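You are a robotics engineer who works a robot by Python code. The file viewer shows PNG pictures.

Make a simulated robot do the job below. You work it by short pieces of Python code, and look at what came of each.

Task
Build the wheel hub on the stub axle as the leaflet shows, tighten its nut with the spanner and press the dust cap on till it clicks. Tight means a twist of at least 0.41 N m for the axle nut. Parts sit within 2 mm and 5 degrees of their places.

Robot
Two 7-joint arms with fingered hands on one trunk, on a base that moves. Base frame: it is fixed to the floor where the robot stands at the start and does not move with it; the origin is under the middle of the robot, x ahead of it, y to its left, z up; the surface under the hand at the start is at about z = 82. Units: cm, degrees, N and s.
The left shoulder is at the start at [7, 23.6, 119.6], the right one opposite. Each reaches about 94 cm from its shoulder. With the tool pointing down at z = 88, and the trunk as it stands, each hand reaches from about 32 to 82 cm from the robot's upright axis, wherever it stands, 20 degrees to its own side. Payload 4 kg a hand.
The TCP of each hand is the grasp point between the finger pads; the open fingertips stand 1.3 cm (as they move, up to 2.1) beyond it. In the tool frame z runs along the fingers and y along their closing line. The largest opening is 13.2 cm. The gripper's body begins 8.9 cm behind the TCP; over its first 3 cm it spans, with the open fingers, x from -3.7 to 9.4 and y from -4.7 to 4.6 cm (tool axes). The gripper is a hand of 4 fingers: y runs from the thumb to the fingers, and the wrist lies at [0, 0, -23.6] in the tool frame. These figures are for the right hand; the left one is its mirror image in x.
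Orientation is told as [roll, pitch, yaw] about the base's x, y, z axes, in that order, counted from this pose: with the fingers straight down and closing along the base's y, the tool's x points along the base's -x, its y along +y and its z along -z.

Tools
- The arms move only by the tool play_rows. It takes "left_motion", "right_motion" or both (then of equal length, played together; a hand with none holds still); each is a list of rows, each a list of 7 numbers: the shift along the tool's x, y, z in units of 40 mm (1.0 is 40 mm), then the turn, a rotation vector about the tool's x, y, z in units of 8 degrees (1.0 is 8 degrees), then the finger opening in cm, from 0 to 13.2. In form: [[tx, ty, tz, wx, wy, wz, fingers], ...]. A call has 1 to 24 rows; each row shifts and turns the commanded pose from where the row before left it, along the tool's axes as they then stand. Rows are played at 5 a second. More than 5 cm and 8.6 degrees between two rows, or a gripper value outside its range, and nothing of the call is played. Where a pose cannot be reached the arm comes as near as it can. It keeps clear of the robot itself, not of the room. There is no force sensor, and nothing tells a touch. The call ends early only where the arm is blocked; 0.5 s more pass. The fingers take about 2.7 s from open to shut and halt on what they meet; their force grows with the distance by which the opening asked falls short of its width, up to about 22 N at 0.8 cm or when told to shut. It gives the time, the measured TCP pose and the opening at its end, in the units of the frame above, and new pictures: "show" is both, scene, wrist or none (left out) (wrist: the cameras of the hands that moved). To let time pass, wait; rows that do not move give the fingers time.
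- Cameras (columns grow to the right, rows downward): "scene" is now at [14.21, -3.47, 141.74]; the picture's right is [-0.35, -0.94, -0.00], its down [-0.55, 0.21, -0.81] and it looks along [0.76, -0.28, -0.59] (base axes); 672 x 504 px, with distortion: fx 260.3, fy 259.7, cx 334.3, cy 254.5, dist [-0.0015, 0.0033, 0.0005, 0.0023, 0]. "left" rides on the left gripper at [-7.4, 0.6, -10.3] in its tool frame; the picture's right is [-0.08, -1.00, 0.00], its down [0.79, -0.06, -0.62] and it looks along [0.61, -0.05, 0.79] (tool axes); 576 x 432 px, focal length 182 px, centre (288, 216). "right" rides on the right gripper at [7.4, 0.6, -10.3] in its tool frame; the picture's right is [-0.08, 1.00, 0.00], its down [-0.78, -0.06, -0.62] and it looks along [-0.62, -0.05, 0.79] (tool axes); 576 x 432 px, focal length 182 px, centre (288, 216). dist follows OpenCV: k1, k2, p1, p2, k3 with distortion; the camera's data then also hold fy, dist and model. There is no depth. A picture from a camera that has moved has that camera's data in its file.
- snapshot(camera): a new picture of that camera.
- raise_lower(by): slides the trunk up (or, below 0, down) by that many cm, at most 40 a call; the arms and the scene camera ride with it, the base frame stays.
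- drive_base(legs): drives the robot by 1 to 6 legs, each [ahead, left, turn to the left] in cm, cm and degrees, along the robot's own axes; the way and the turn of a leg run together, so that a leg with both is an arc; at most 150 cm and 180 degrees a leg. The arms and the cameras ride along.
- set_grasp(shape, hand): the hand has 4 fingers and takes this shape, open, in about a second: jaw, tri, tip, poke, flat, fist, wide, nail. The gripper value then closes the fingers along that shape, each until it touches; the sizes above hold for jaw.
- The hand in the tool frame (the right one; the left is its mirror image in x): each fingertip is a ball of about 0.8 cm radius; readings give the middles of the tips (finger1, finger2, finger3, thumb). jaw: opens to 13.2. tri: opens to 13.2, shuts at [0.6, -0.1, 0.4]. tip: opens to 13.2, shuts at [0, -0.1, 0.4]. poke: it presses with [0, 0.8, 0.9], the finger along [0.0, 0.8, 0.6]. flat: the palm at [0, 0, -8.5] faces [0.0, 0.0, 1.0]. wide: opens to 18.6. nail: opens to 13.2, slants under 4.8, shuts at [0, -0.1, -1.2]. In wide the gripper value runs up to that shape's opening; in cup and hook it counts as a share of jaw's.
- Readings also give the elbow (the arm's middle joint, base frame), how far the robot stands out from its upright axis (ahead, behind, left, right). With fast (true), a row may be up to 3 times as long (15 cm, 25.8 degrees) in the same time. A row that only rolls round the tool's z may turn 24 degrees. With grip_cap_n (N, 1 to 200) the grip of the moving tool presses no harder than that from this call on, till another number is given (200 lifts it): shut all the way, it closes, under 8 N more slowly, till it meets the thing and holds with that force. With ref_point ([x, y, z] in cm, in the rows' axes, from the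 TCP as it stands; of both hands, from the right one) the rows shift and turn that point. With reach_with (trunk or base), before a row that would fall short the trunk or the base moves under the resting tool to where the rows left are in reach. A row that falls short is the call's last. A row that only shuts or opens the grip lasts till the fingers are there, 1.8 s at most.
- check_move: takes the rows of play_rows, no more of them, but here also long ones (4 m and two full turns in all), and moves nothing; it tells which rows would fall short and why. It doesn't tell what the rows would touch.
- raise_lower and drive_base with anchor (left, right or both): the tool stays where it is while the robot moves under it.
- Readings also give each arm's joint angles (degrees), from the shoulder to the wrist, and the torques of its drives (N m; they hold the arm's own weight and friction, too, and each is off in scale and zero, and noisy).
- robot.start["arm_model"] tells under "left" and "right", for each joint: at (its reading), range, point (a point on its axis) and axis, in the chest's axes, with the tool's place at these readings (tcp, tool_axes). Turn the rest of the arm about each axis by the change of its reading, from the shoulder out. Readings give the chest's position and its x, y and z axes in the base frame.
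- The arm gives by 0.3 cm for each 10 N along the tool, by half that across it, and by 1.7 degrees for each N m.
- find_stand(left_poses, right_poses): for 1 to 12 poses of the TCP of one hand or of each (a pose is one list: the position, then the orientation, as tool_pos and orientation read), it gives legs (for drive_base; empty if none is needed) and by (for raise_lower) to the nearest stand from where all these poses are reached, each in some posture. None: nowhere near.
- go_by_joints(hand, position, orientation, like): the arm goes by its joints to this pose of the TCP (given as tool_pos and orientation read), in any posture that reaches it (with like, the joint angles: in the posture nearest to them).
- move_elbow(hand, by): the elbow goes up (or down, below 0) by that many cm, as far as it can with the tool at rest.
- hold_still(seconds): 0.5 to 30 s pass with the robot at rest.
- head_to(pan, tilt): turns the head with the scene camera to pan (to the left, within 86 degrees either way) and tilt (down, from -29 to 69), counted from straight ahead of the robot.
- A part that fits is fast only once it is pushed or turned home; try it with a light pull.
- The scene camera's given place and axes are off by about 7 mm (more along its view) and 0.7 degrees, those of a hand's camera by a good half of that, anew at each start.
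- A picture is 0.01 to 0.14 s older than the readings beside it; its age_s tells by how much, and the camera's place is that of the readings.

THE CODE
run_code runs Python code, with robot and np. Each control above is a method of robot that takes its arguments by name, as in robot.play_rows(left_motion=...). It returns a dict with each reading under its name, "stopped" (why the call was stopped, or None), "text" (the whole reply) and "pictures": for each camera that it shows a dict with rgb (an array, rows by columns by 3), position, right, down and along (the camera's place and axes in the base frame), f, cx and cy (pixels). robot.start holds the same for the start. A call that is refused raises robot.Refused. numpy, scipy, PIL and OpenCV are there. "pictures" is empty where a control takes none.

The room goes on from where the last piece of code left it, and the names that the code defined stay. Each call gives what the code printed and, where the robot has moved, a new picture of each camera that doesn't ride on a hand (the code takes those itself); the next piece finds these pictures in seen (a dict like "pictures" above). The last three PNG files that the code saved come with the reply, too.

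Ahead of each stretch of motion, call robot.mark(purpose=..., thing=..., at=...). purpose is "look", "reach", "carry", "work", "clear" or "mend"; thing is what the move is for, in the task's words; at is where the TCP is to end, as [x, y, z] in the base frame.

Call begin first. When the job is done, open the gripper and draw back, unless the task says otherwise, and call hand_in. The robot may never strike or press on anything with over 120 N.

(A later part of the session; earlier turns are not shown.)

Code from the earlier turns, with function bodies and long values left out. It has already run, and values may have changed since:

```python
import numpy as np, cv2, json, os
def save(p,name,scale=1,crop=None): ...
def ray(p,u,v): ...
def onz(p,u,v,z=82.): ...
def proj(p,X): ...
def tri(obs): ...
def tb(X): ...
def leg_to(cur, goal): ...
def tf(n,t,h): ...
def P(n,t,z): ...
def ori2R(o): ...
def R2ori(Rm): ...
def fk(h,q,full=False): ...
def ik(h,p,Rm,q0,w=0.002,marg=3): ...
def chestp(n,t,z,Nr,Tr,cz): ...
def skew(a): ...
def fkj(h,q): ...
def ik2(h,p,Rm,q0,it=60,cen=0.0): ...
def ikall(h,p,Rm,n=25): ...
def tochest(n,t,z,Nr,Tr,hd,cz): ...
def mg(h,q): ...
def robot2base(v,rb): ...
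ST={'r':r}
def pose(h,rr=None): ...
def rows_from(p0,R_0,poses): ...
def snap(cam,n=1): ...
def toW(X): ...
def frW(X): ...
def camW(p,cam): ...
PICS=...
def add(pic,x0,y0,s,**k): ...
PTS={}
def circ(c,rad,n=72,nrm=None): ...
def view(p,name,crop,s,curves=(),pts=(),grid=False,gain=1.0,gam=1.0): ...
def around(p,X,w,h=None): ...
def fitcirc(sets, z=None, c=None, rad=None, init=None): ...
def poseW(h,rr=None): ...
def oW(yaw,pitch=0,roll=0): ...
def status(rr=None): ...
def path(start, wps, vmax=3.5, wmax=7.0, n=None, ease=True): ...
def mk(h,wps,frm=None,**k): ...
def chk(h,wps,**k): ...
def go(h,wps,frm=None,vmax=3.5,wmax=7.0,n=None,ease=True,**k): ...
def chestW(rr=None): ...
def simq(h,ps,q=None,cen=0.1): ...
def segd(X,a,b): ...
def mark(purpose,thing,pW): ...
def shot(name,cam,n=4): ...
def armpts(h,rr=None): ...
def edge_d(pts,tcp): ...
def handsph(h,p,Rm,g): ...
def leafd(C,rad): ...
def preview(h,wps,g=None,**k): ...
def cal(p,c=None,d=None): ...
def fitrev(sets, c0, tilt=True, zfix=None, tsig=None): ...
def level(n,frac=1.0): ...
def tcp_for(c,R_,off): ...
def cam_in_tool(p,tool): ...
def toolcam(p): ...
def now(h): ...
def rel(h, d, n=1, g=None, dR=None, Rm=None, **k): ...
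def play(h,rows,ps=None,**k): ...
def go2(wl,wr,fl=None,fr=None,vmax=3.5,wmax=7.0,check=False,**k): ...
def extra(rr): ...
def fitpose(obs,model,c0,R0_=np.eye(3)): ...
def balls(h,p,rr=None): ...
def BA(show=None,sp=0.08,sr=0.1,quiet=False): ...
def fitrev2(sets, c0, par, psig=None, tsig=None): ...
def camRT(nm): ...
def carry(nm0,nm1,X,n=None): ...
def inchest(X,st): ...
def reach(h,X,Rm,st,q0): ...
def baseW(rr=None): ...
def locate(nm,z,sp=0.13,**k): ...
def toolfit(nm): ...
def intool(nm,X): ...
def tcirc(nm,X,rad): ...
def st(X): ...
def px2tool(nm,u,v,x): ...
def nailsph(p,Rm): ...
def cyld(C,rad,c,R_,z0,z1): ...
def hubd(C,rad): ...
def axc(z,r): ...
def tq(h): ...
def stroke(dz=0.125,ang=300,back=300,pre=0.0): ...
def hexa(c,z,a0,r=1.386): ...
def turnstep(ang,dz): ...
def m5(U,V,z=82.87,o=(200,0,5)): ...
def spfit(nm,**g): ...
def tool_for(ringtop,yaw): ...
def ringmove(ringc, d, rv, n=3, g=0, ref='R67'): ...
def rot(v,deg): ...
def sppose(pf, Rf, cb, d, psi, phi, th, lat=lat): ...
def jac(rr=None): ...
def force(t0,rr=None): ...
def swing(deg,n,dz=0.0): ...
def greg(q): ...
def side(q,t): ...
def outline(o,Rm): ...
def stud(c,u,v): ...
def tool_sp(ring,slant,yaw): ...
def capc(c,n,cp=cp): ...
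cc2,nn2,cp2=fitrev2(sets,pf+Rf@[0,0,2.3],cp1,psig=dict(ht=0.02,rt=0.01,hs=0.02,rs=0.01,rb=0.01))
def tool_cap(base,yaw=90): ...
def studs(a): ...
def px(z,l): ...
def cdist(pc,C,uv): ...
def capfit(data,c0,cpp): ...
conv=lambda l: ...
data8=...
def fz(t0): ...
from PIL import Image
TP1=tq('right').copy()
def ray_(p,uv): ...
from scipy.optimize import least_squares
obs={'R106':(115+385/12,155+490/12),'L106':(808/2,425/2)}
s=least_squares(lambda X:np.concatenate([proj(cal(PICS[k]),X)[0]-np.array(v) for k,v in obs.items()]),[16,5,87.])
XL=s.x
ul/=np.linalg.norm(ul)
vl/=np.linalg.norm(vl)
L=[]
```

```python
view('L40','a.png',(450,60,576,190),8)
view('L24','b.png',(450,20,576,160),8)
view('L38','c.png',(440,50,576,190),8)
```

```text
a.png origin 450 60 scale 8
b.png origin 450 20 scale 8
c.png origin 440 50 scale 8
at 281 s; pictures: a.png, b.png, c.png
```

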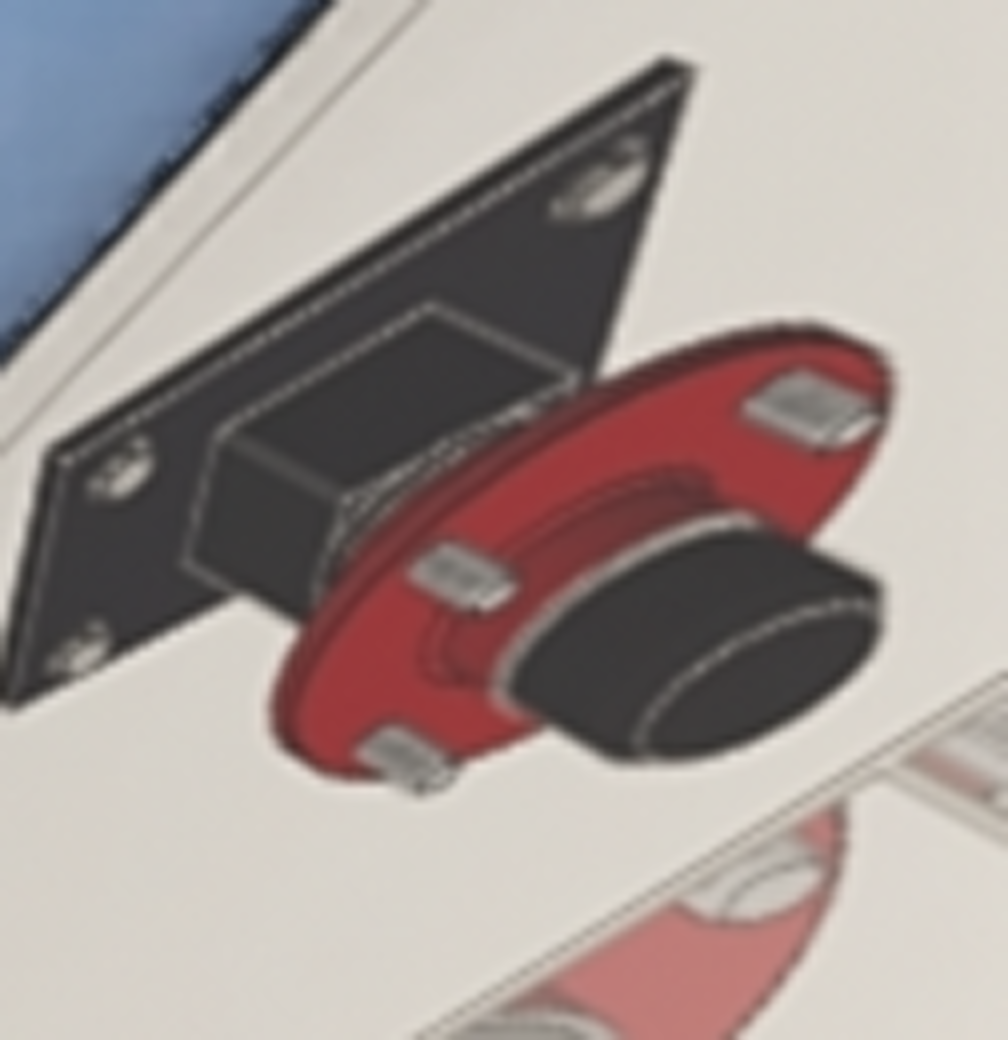

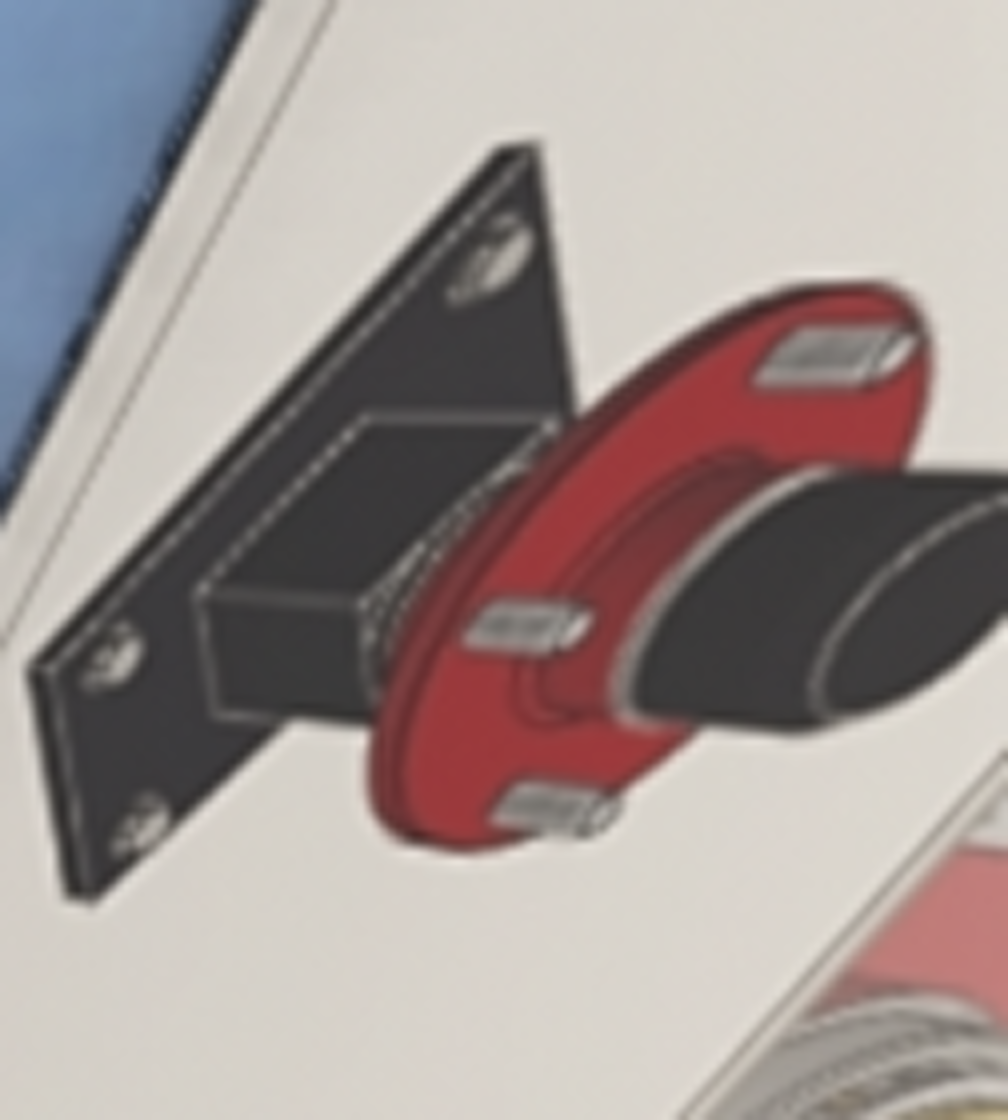

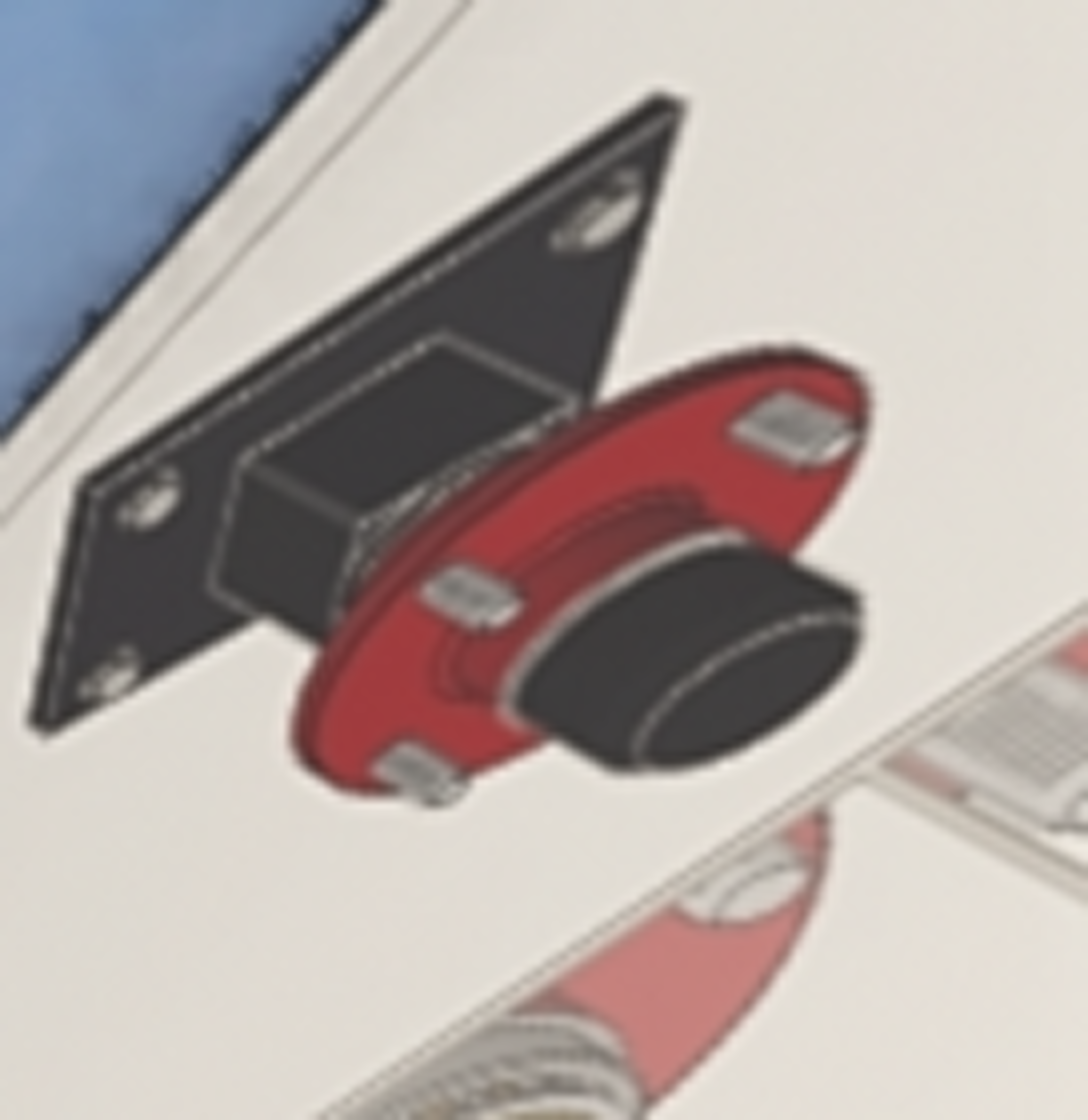

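```python
C0=np.array([-0.72,0.04,0])
P3=[];P2=[]
for X,uv in [((-5.38,7.4,82.85),(690,72)),((-5.38,-7.4,82.85),(62,465)),((5.38,-7.4,82.85),(18,700))]: P3.append(X);P2.append(uv)
a=4.9/2**.5
for X,uv in [((-a,a,94.07),(850,425)),((-a,-a,94.07),(497,595)),((a,-a,94.07),(440,780)),((-a,a,91.9),(775,392)),((-a,-a,91.9),(433,562)),((a,-a,91.9),(378,745)),((-3.8,5.8,83.3),(612,185)),((-3.8,-5.8,83.3),(130,475)),((3.8,-5.8,83.3),(85,655))]: P3.append(X);P2.append(uv)
P3=np.array(P3)-[0,0,90];P2=np.array(P2,float)
fl=np.array([(815,337),(870,360),(890,400),(860,470),(810,535),(290,720),(310,660),(380,570),(480,490),(600,408),(700,362),(330,775),(520,742)],float)
tp=np.array([(640,735),(670,690),(720,652),(780,618),(840,602),(878,612),(865,660),(820,705),(750,745),(680,764)],float)
rm=np.array([(510,690),(540,640),(600,585),(660,548),(720,530),(755,528)],float)
def pj(M,X): q=np.c_[X,np.ones(len(X))]@M.T;return q[:,:2]/q[:,2:]
th=np.linspace(0,2*np.pi,1441)
def cc(z,r): return np.c_[r*np.cos(th),r*np.sin(th),np.full_like(th,z-90)]
def dd(M,z,r,pts): q=pj(M,cc(z,r));return np.min(np.linalg.norm(q[None]-pts[:,None],axis=2),1)
A=[];b=[]
for X,(u,v) in zip(P3,P2):
    A.append([*X,1,0,0,0,0,*(-u*X)]);b.append(u);A.append([0,0,0,0,*X,1,*(-v*X)]);b.append(v)
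m0=np.linalg.lstsq(np.array(A),np.array(b),rcond=None)[0]
def ff(x):
    M=np.r_[x[:11],1].reshape(3,4)
    return np.r_[(pj(M,P3)-P2).ravel(),dd(M,91.9,6.2,fl),dd(M,x[11],x[12],tp),dd(M,x[13],2.7,rm)]
s=least_squares(ff,np.r_[m0,97.8,2.17,94.1],x_scale='jac')
print('leaflet: top z, top r, rim z',s.x[11:].round(2),'rms',np.std(s.fun).round(1))
M=np.r_[s.x[:11],1].reshape(3,4)
im=view('L40',None,(450,60,576,190),8)
for z,r,c in ((91.9,6.2,(0,255,0)),(s.x[11],s.x[12],(255,0,255)),(s.x[13],2.7,(255,255,0))):
    cv2.polylines(im,[pj(M,cc(z,r)).round().astype(np.int32)],False,c,1)
for q in pj(M,P3): cv2.drawMarker(im,tuple(int(v) for v in q),(255,0,0),cv2.MARKER_CROSS,12,1)
Image.fromarray(im).save('a.png')
view('R109','b.png',(190,60,390,260),4.5)
view('L109','c.png',(200,200,340,330),7)
print(data8)
```

```text
leaflet: top z, top r, rim z [97.94  2.3  94.49] rms 3.0
None origin 450 60 scale 8
b.png origin 190 60 scale 4.5
c.png origin 200 200 scale 7
{'R98': {'z': (190, 60, 4.5), 'pts': {'pFR': (187, 80), 'pNR': (637, 41), 'hFR': (224, 377), 'hNR': (656, 358), 'wF': (756, 402)}, 'top': [(296.0, 700.0), (307.4999999999999, 652.5), (339.99999999999994, 617.5), (390.0000000000001, 589.0), (450.0, 578.0), (509.9999999999999, 587.5), (560.0, 614.0), (592.5000000000001, 652.5), (605.0, 700.0), (595.0, 745.0), (570.0000000000001, 777.5), (520.0, 806.0), (450.0, 817.5000000000001), (384.99999999999994, 807.5), (329.9999999999999, 777.5)], 'sh': [(269.0, 660.0000000000001), (282.5, 605.0), (325.0, 557.5), (384.99999999999994, 525.0), (450.0, 516.0), (515.0, 526.0), (575.0, 557.5), (612.4999999999999, 605.0), (625.9999999999999, 660.0000000000001)], 'lip': [(288.0, 555.0), (300.0000000000001, 512.5), (332.5000000000001, 470.00000000000006), (380.00000000000006, 440.0), (445.0000000000001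, 425.99999999999994), (499.9999999999999, 436.0), (544.9999999999999, 462.5)]}, 'L98': {'z': (200, 200, 7), 'pts': {'hNL': (198, 328), 'hFL': (604, 357), 'lBR': (783, 633)}, 'top': [(275, 648), (350, 633), (430, 645), (485, 672), (505, 703), (478, 743), (420, 765), (350, 768), (285, 752)], 'sh': [(255, 577), (335, 565), (420, 575), (490, 605), (535, 645)], 'lip': [(258, 452), (300, 420), (360, 402), (420, 405), (480, 427), (523, 460), (546, 495)]}}
at 281 s; pictures: a.png, b.png, c.png
```

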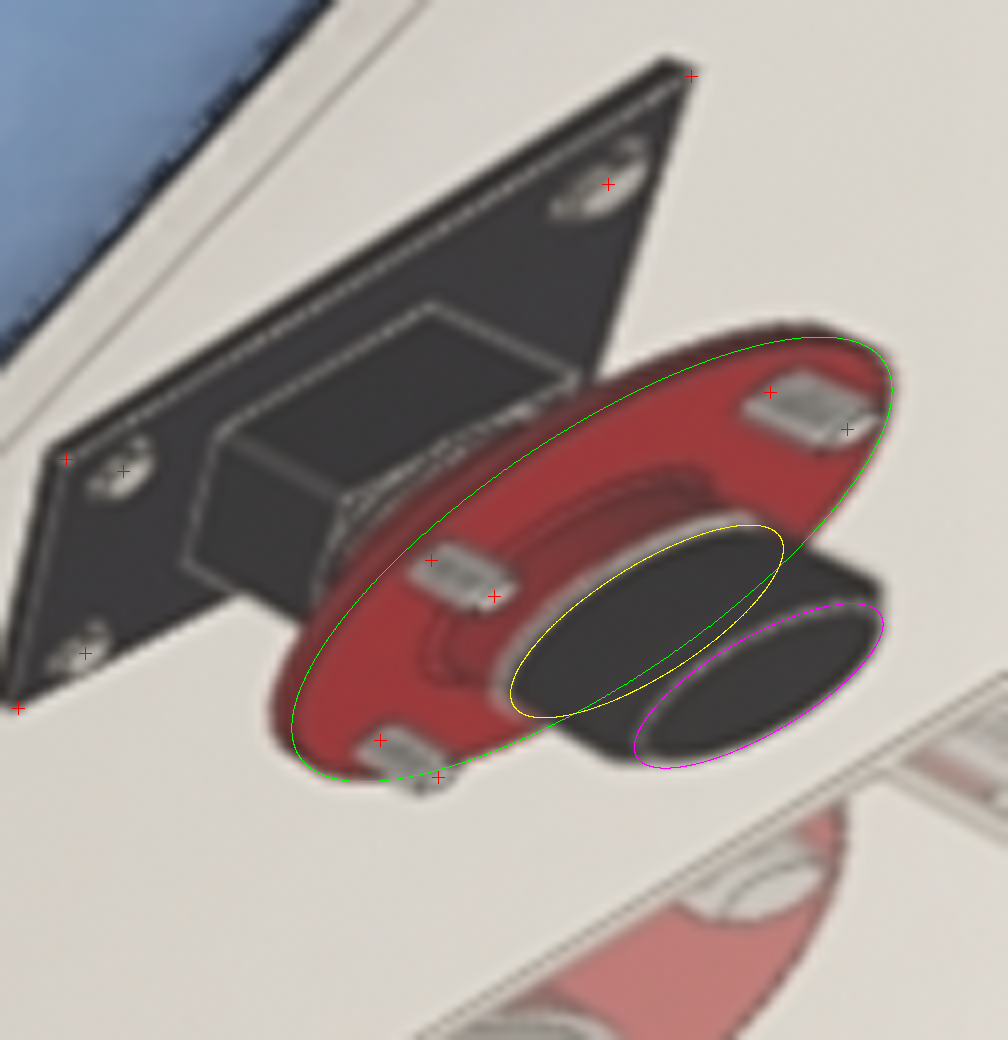

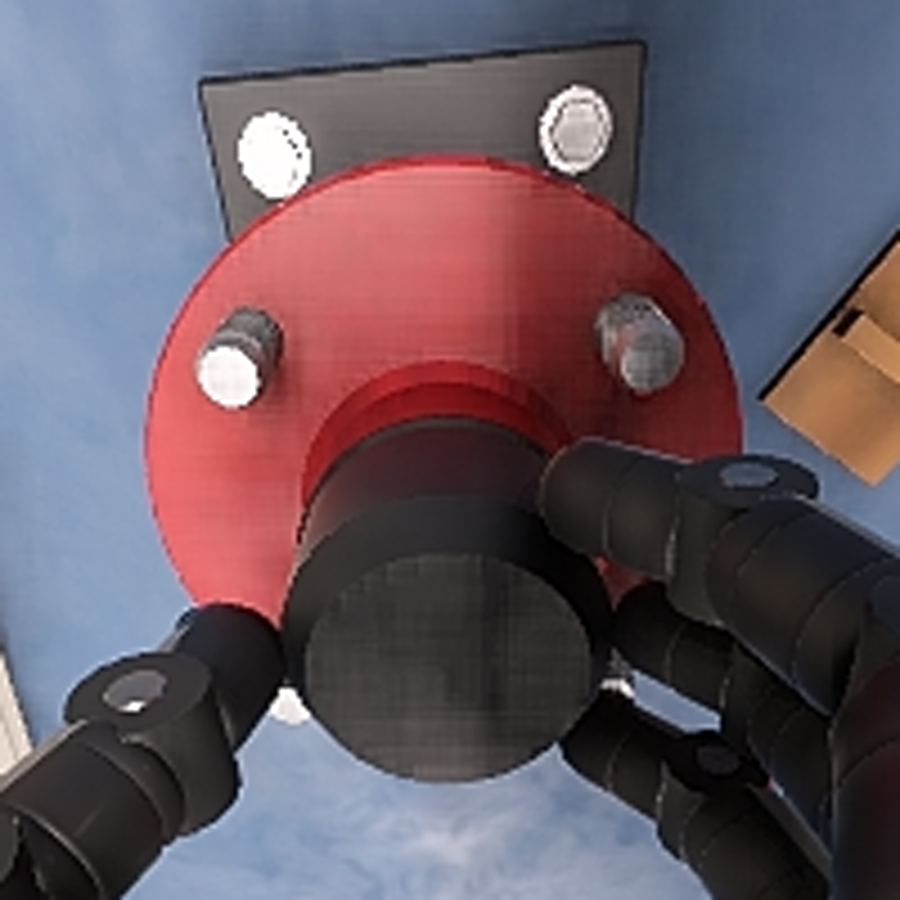

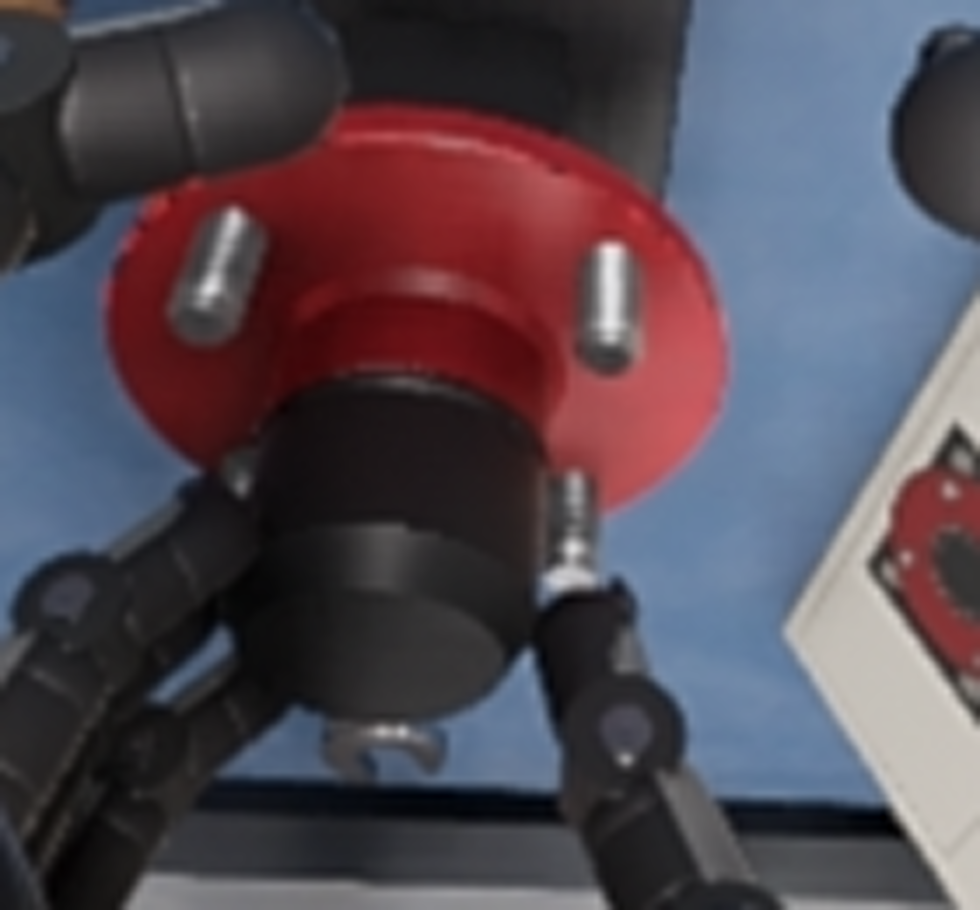

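```python
data9={'R109':dict(z=(190,60,4.5),pts=dict(pFR=(201,84),pNR=(643,45),hFR=(230,375),hNR=(650,358),wF=(762,398)),
 top=[(305,670),(320,615),(360,577),(405,559),(450,554),(500,562),(545,585),(580,625),(593,670),(582,715),(550,752),(500,776),(450,783),(395,774),(345,748),(315,710)],
 sh=[(282,630),(297,575),(340,528),(395,502),(450,495),(505,503)],
 lip=[(300,530),(315,487),(350,448),(395,424),(445,416),(495,424),(540,447)]),
 'L109':dict(z=(200,200,7),pts=dict(hNL=(198,327),hFL=(606,356),lBR=(783,633)),
 top=[(300,595),(370,590),(440,603),(490,632),(503,660),(478,698),(420,719),(350,718),(295,703)],
 sh=[(275,535),(345,523),(420,530),(490,562),(530,600)])}
c,n,ht=capfit(data9,np.array([-0.72,0.04,94.15]),cp2)
print('top z',c[2]+cp2['ht'])
view('R109','a.png',(190,60,390,260),4.5,curves=capc(c,n,cp2),pts=list(studs(ht).values()))
view('L109','b.png',(200,200,340,330),7,curves=capc(c,n,cp2),pts=list(studs(ht).values()))
```

```text
R109 [-0.01  0.13  0.05  0.06  0.11  0.08]
L109 [ 0.24  0.07 -0.1   0.08 -0.06  0.03]
cap base [-0.72  0.02 94.26] tilt [0.1 0.6] hub turn -2.1 rms 0.89 sd [0.03 0.02 0.04] [0.4 0.3] 0.3
top z 97.99878556332537
a.png origin 190 60 scale 4.5
b.png origin 200 200 scale 7
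at 281 s; pictures: a.png, b.png
```

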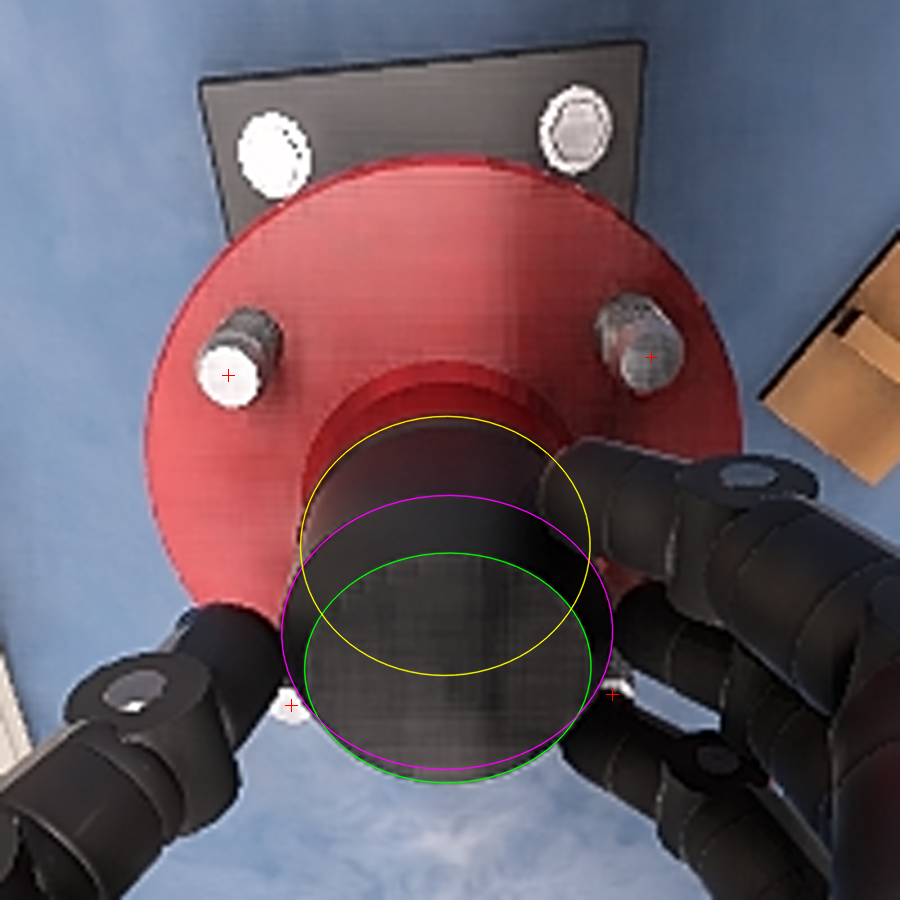

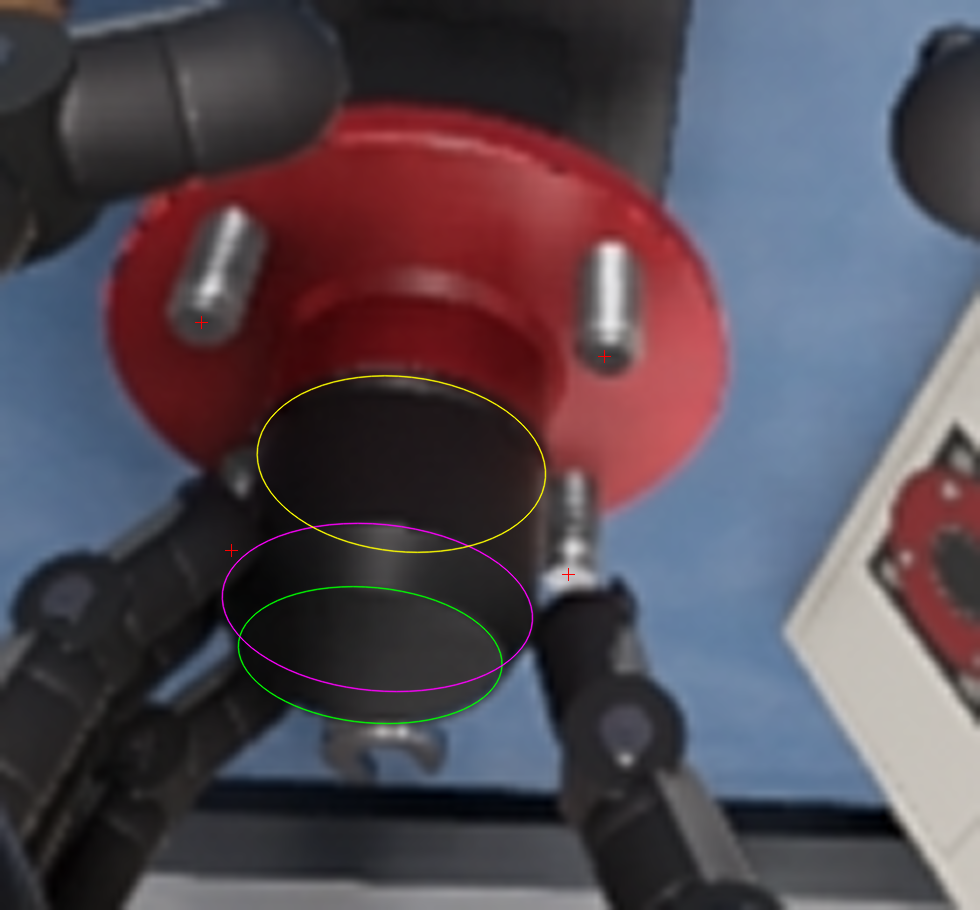

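```python
Rv=oW(90,0,0)
wr=[(np.array([-0.8,0.0,102.0]),Rv,10.0),(np.array([-3,-4.0,107.0]),oW(85,0,0),13.2),(np.array([-6,-16.0,110.0]),oW(70,0,0),13.2)]
wl=[(np.array([2.0,15.0,102.0]),Rv,8.0),(np.array([-1,19.0,107.0]),oW(85,0,0),13.2),(np.array([-5,24.0,110.0]),oW(75,0,0),13.2)]
```

```text
at 281 s; pictures: none, as the robot has not moved
```

```python
wl=[(np.array([1.5,16.0,102.0]),Rv,8.0),(np.array([-1,20.0,107.0]),oW(85,0,0),13.2),(np.array([-5,25.0,110.0]),oW(75,0,0),13.2)]
ok=go2(wl,wr,check=True)
print(ok)
if ok:
    mark('clear','dust cap',(-6,-16,110))
    play('right',[[0,0,0,0,0,0,7.2]],grip_cap_n=200)
    go2(wl,wr,vmax=3.0)
    status()
    shot('R110','right'); shot('L110','left')
    s=robot.snapshot(camera='scene')
    Image.fromarray(s['pictures']['scene']['rgb']).resize((1344,1008),Image.BICUBIC).save('c.png')
    view('R110','a.png',(0,0,576,432),2)
    view('L110','b.png',(0,0,576,432),2)
```

```text
8 rows every row is in reach
left 
True
left [ -4.87  25.   110.09] [ 0.1  0.1 75.2] gap 13.19 q [159.9, 54.5, -126.9, 133.1, -84.0, 42.5, -37.1] elbow [-24.59  47.14 139.61]
right [ -5.9  -15.89 109.97] [-0.   0.1 70. ] gap 13.14 q [145.8, 35.4, -106.1, 133.1, -70.5, 44.3, 29.3] elbow [-16.12 -44.52 143.74]
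base [-40.62  -3.32] 0.2 chest z 119.39 t 285.4 stopped None
a.png origin 0 0 scale 2
b.png origin 0 0 scale 2
at 285 s; pictures: scene, c.png, a.png, b.png
```

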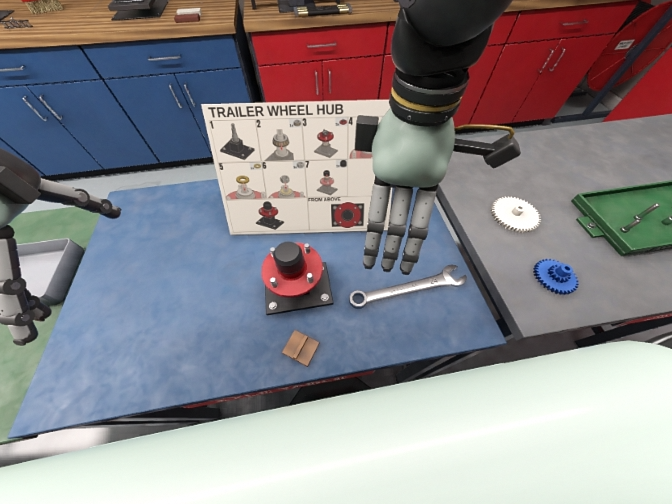

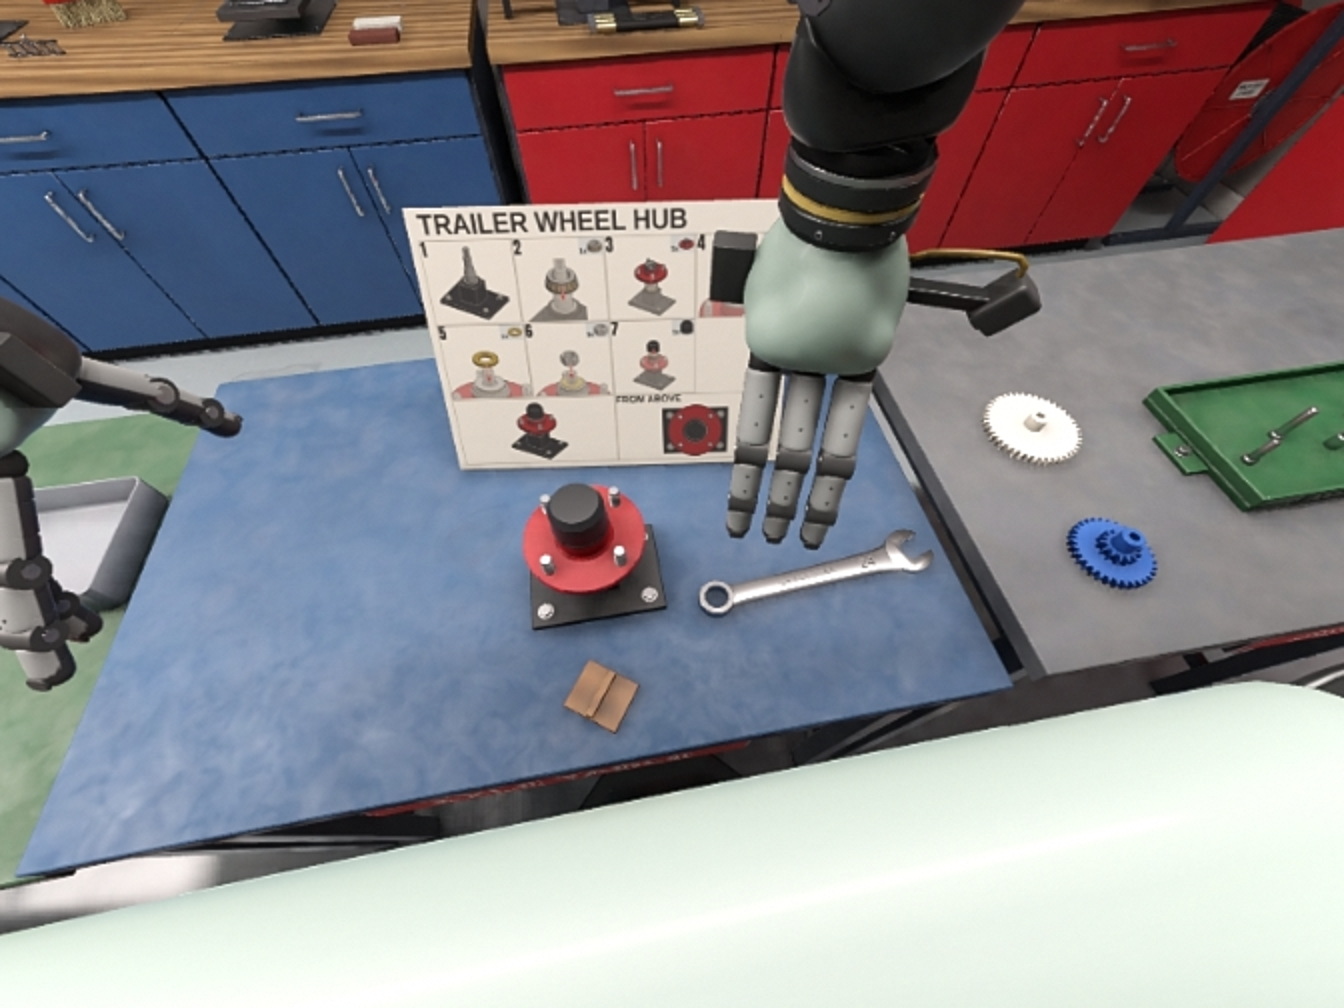

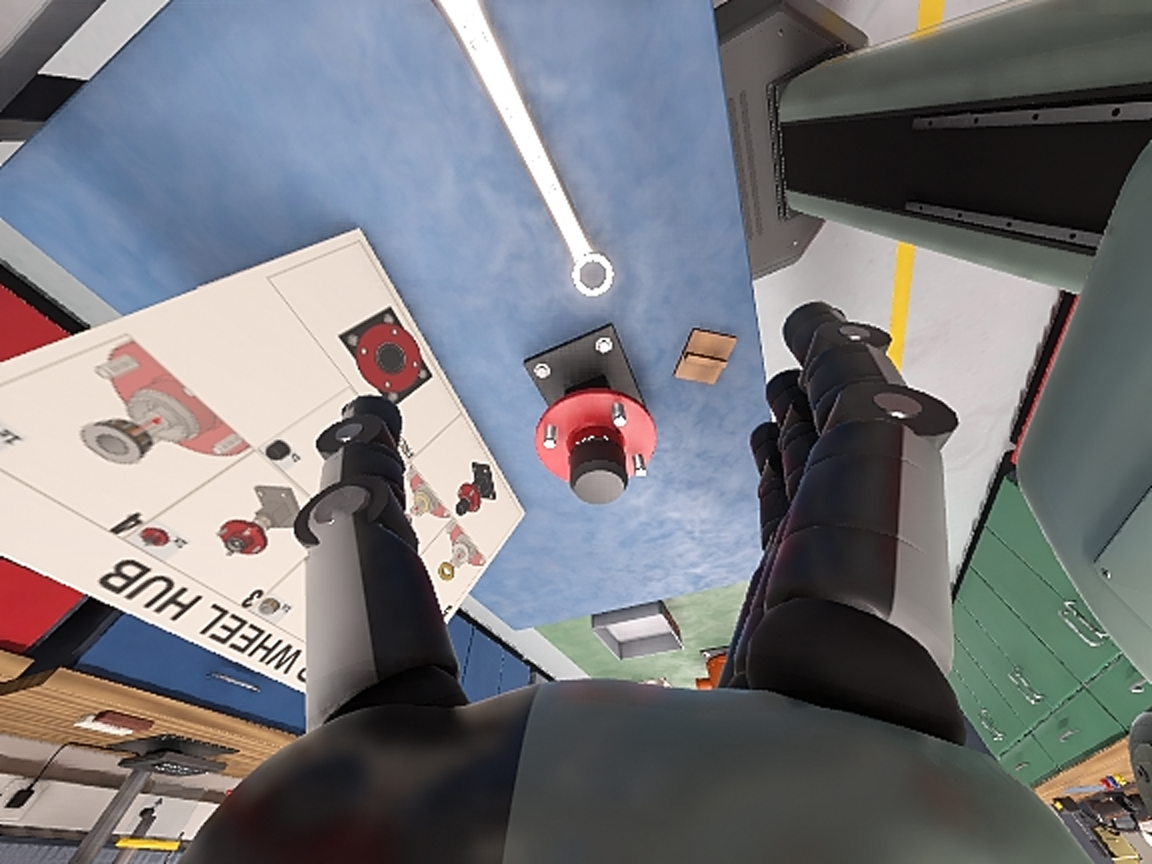

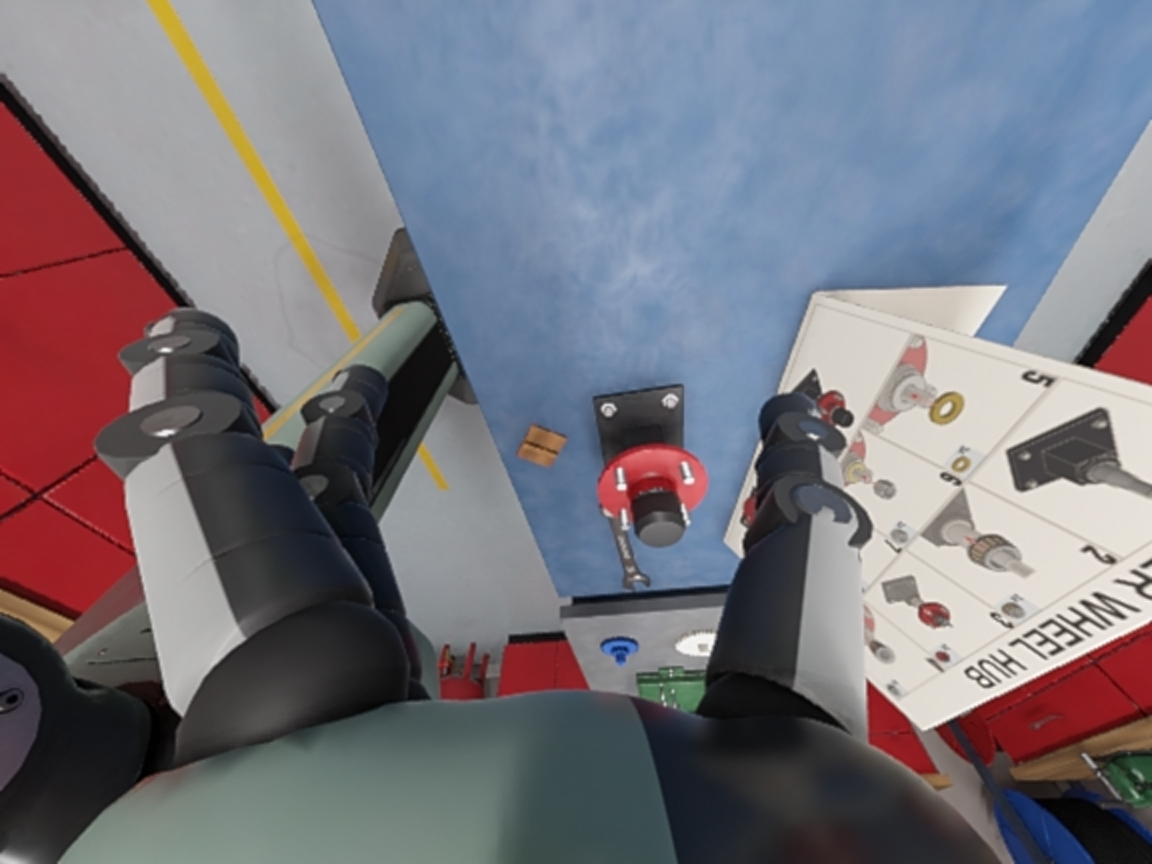

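```python
view('R110','a.png',(255,150,345,260),9,curves=capc(c,n,cp2),pts=list(studs(ht).values()))
view('L110','b.png',(285,180,370,285),9,curves=capc(c,n,cp2),pts=list(studs(ht).values()))
```

```text
a.png origin 255 150 scale 9
b.png origin 285 180 scale 9
at 285 s; pictures: a.png, b.png
```

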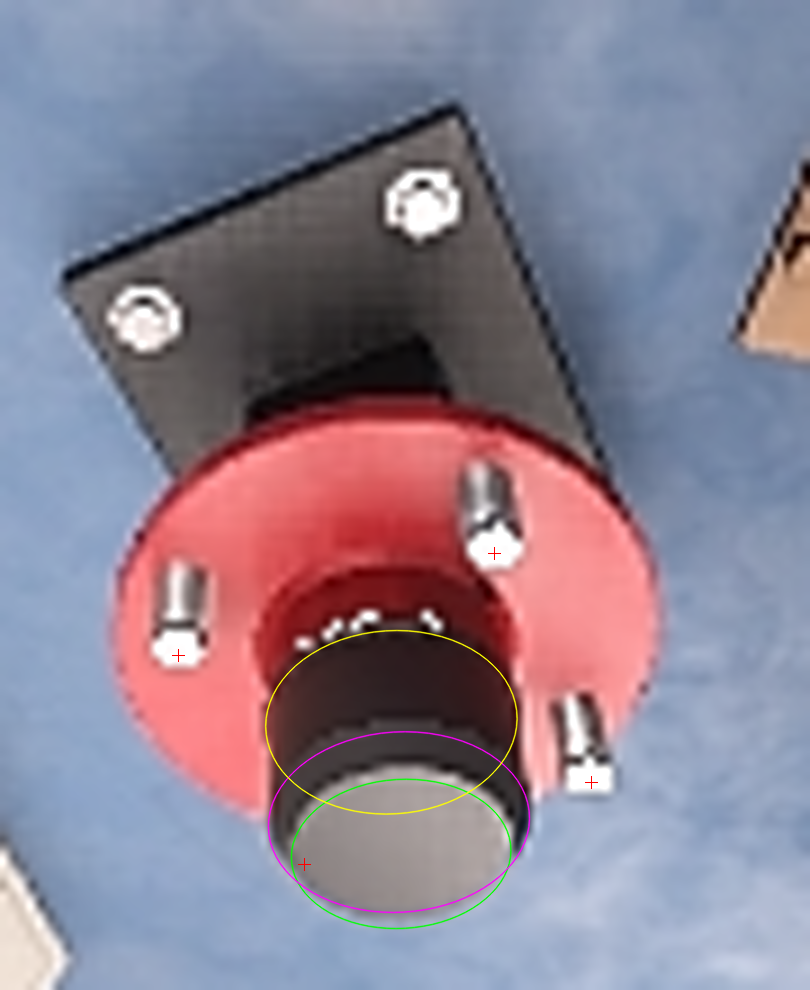

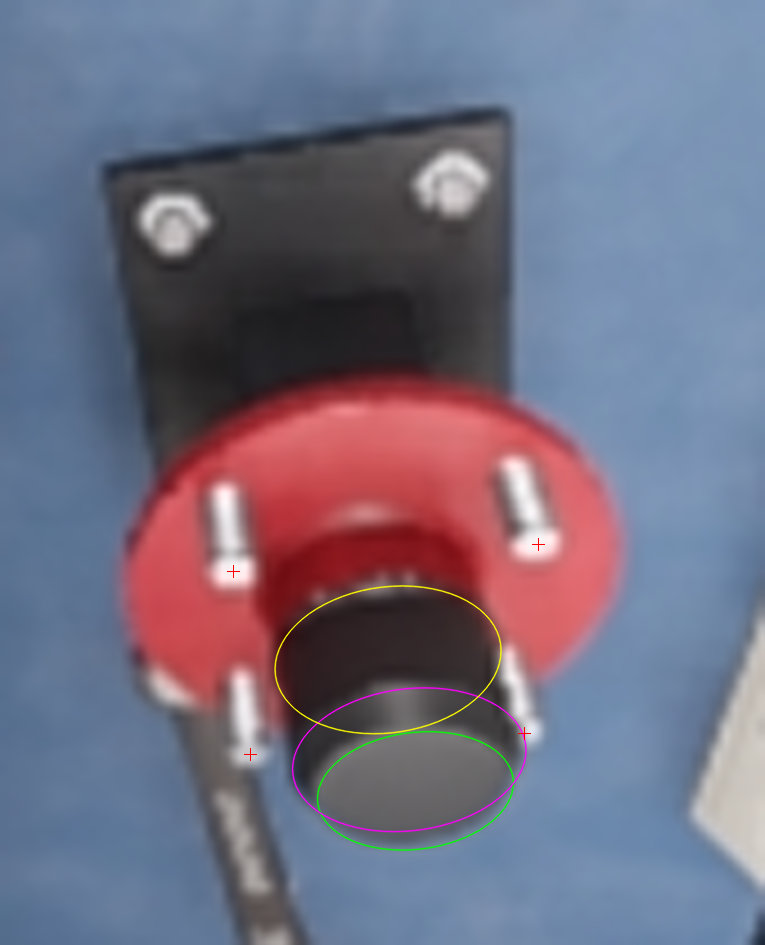

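Request:
hand_in()

```text
Handed in.
```

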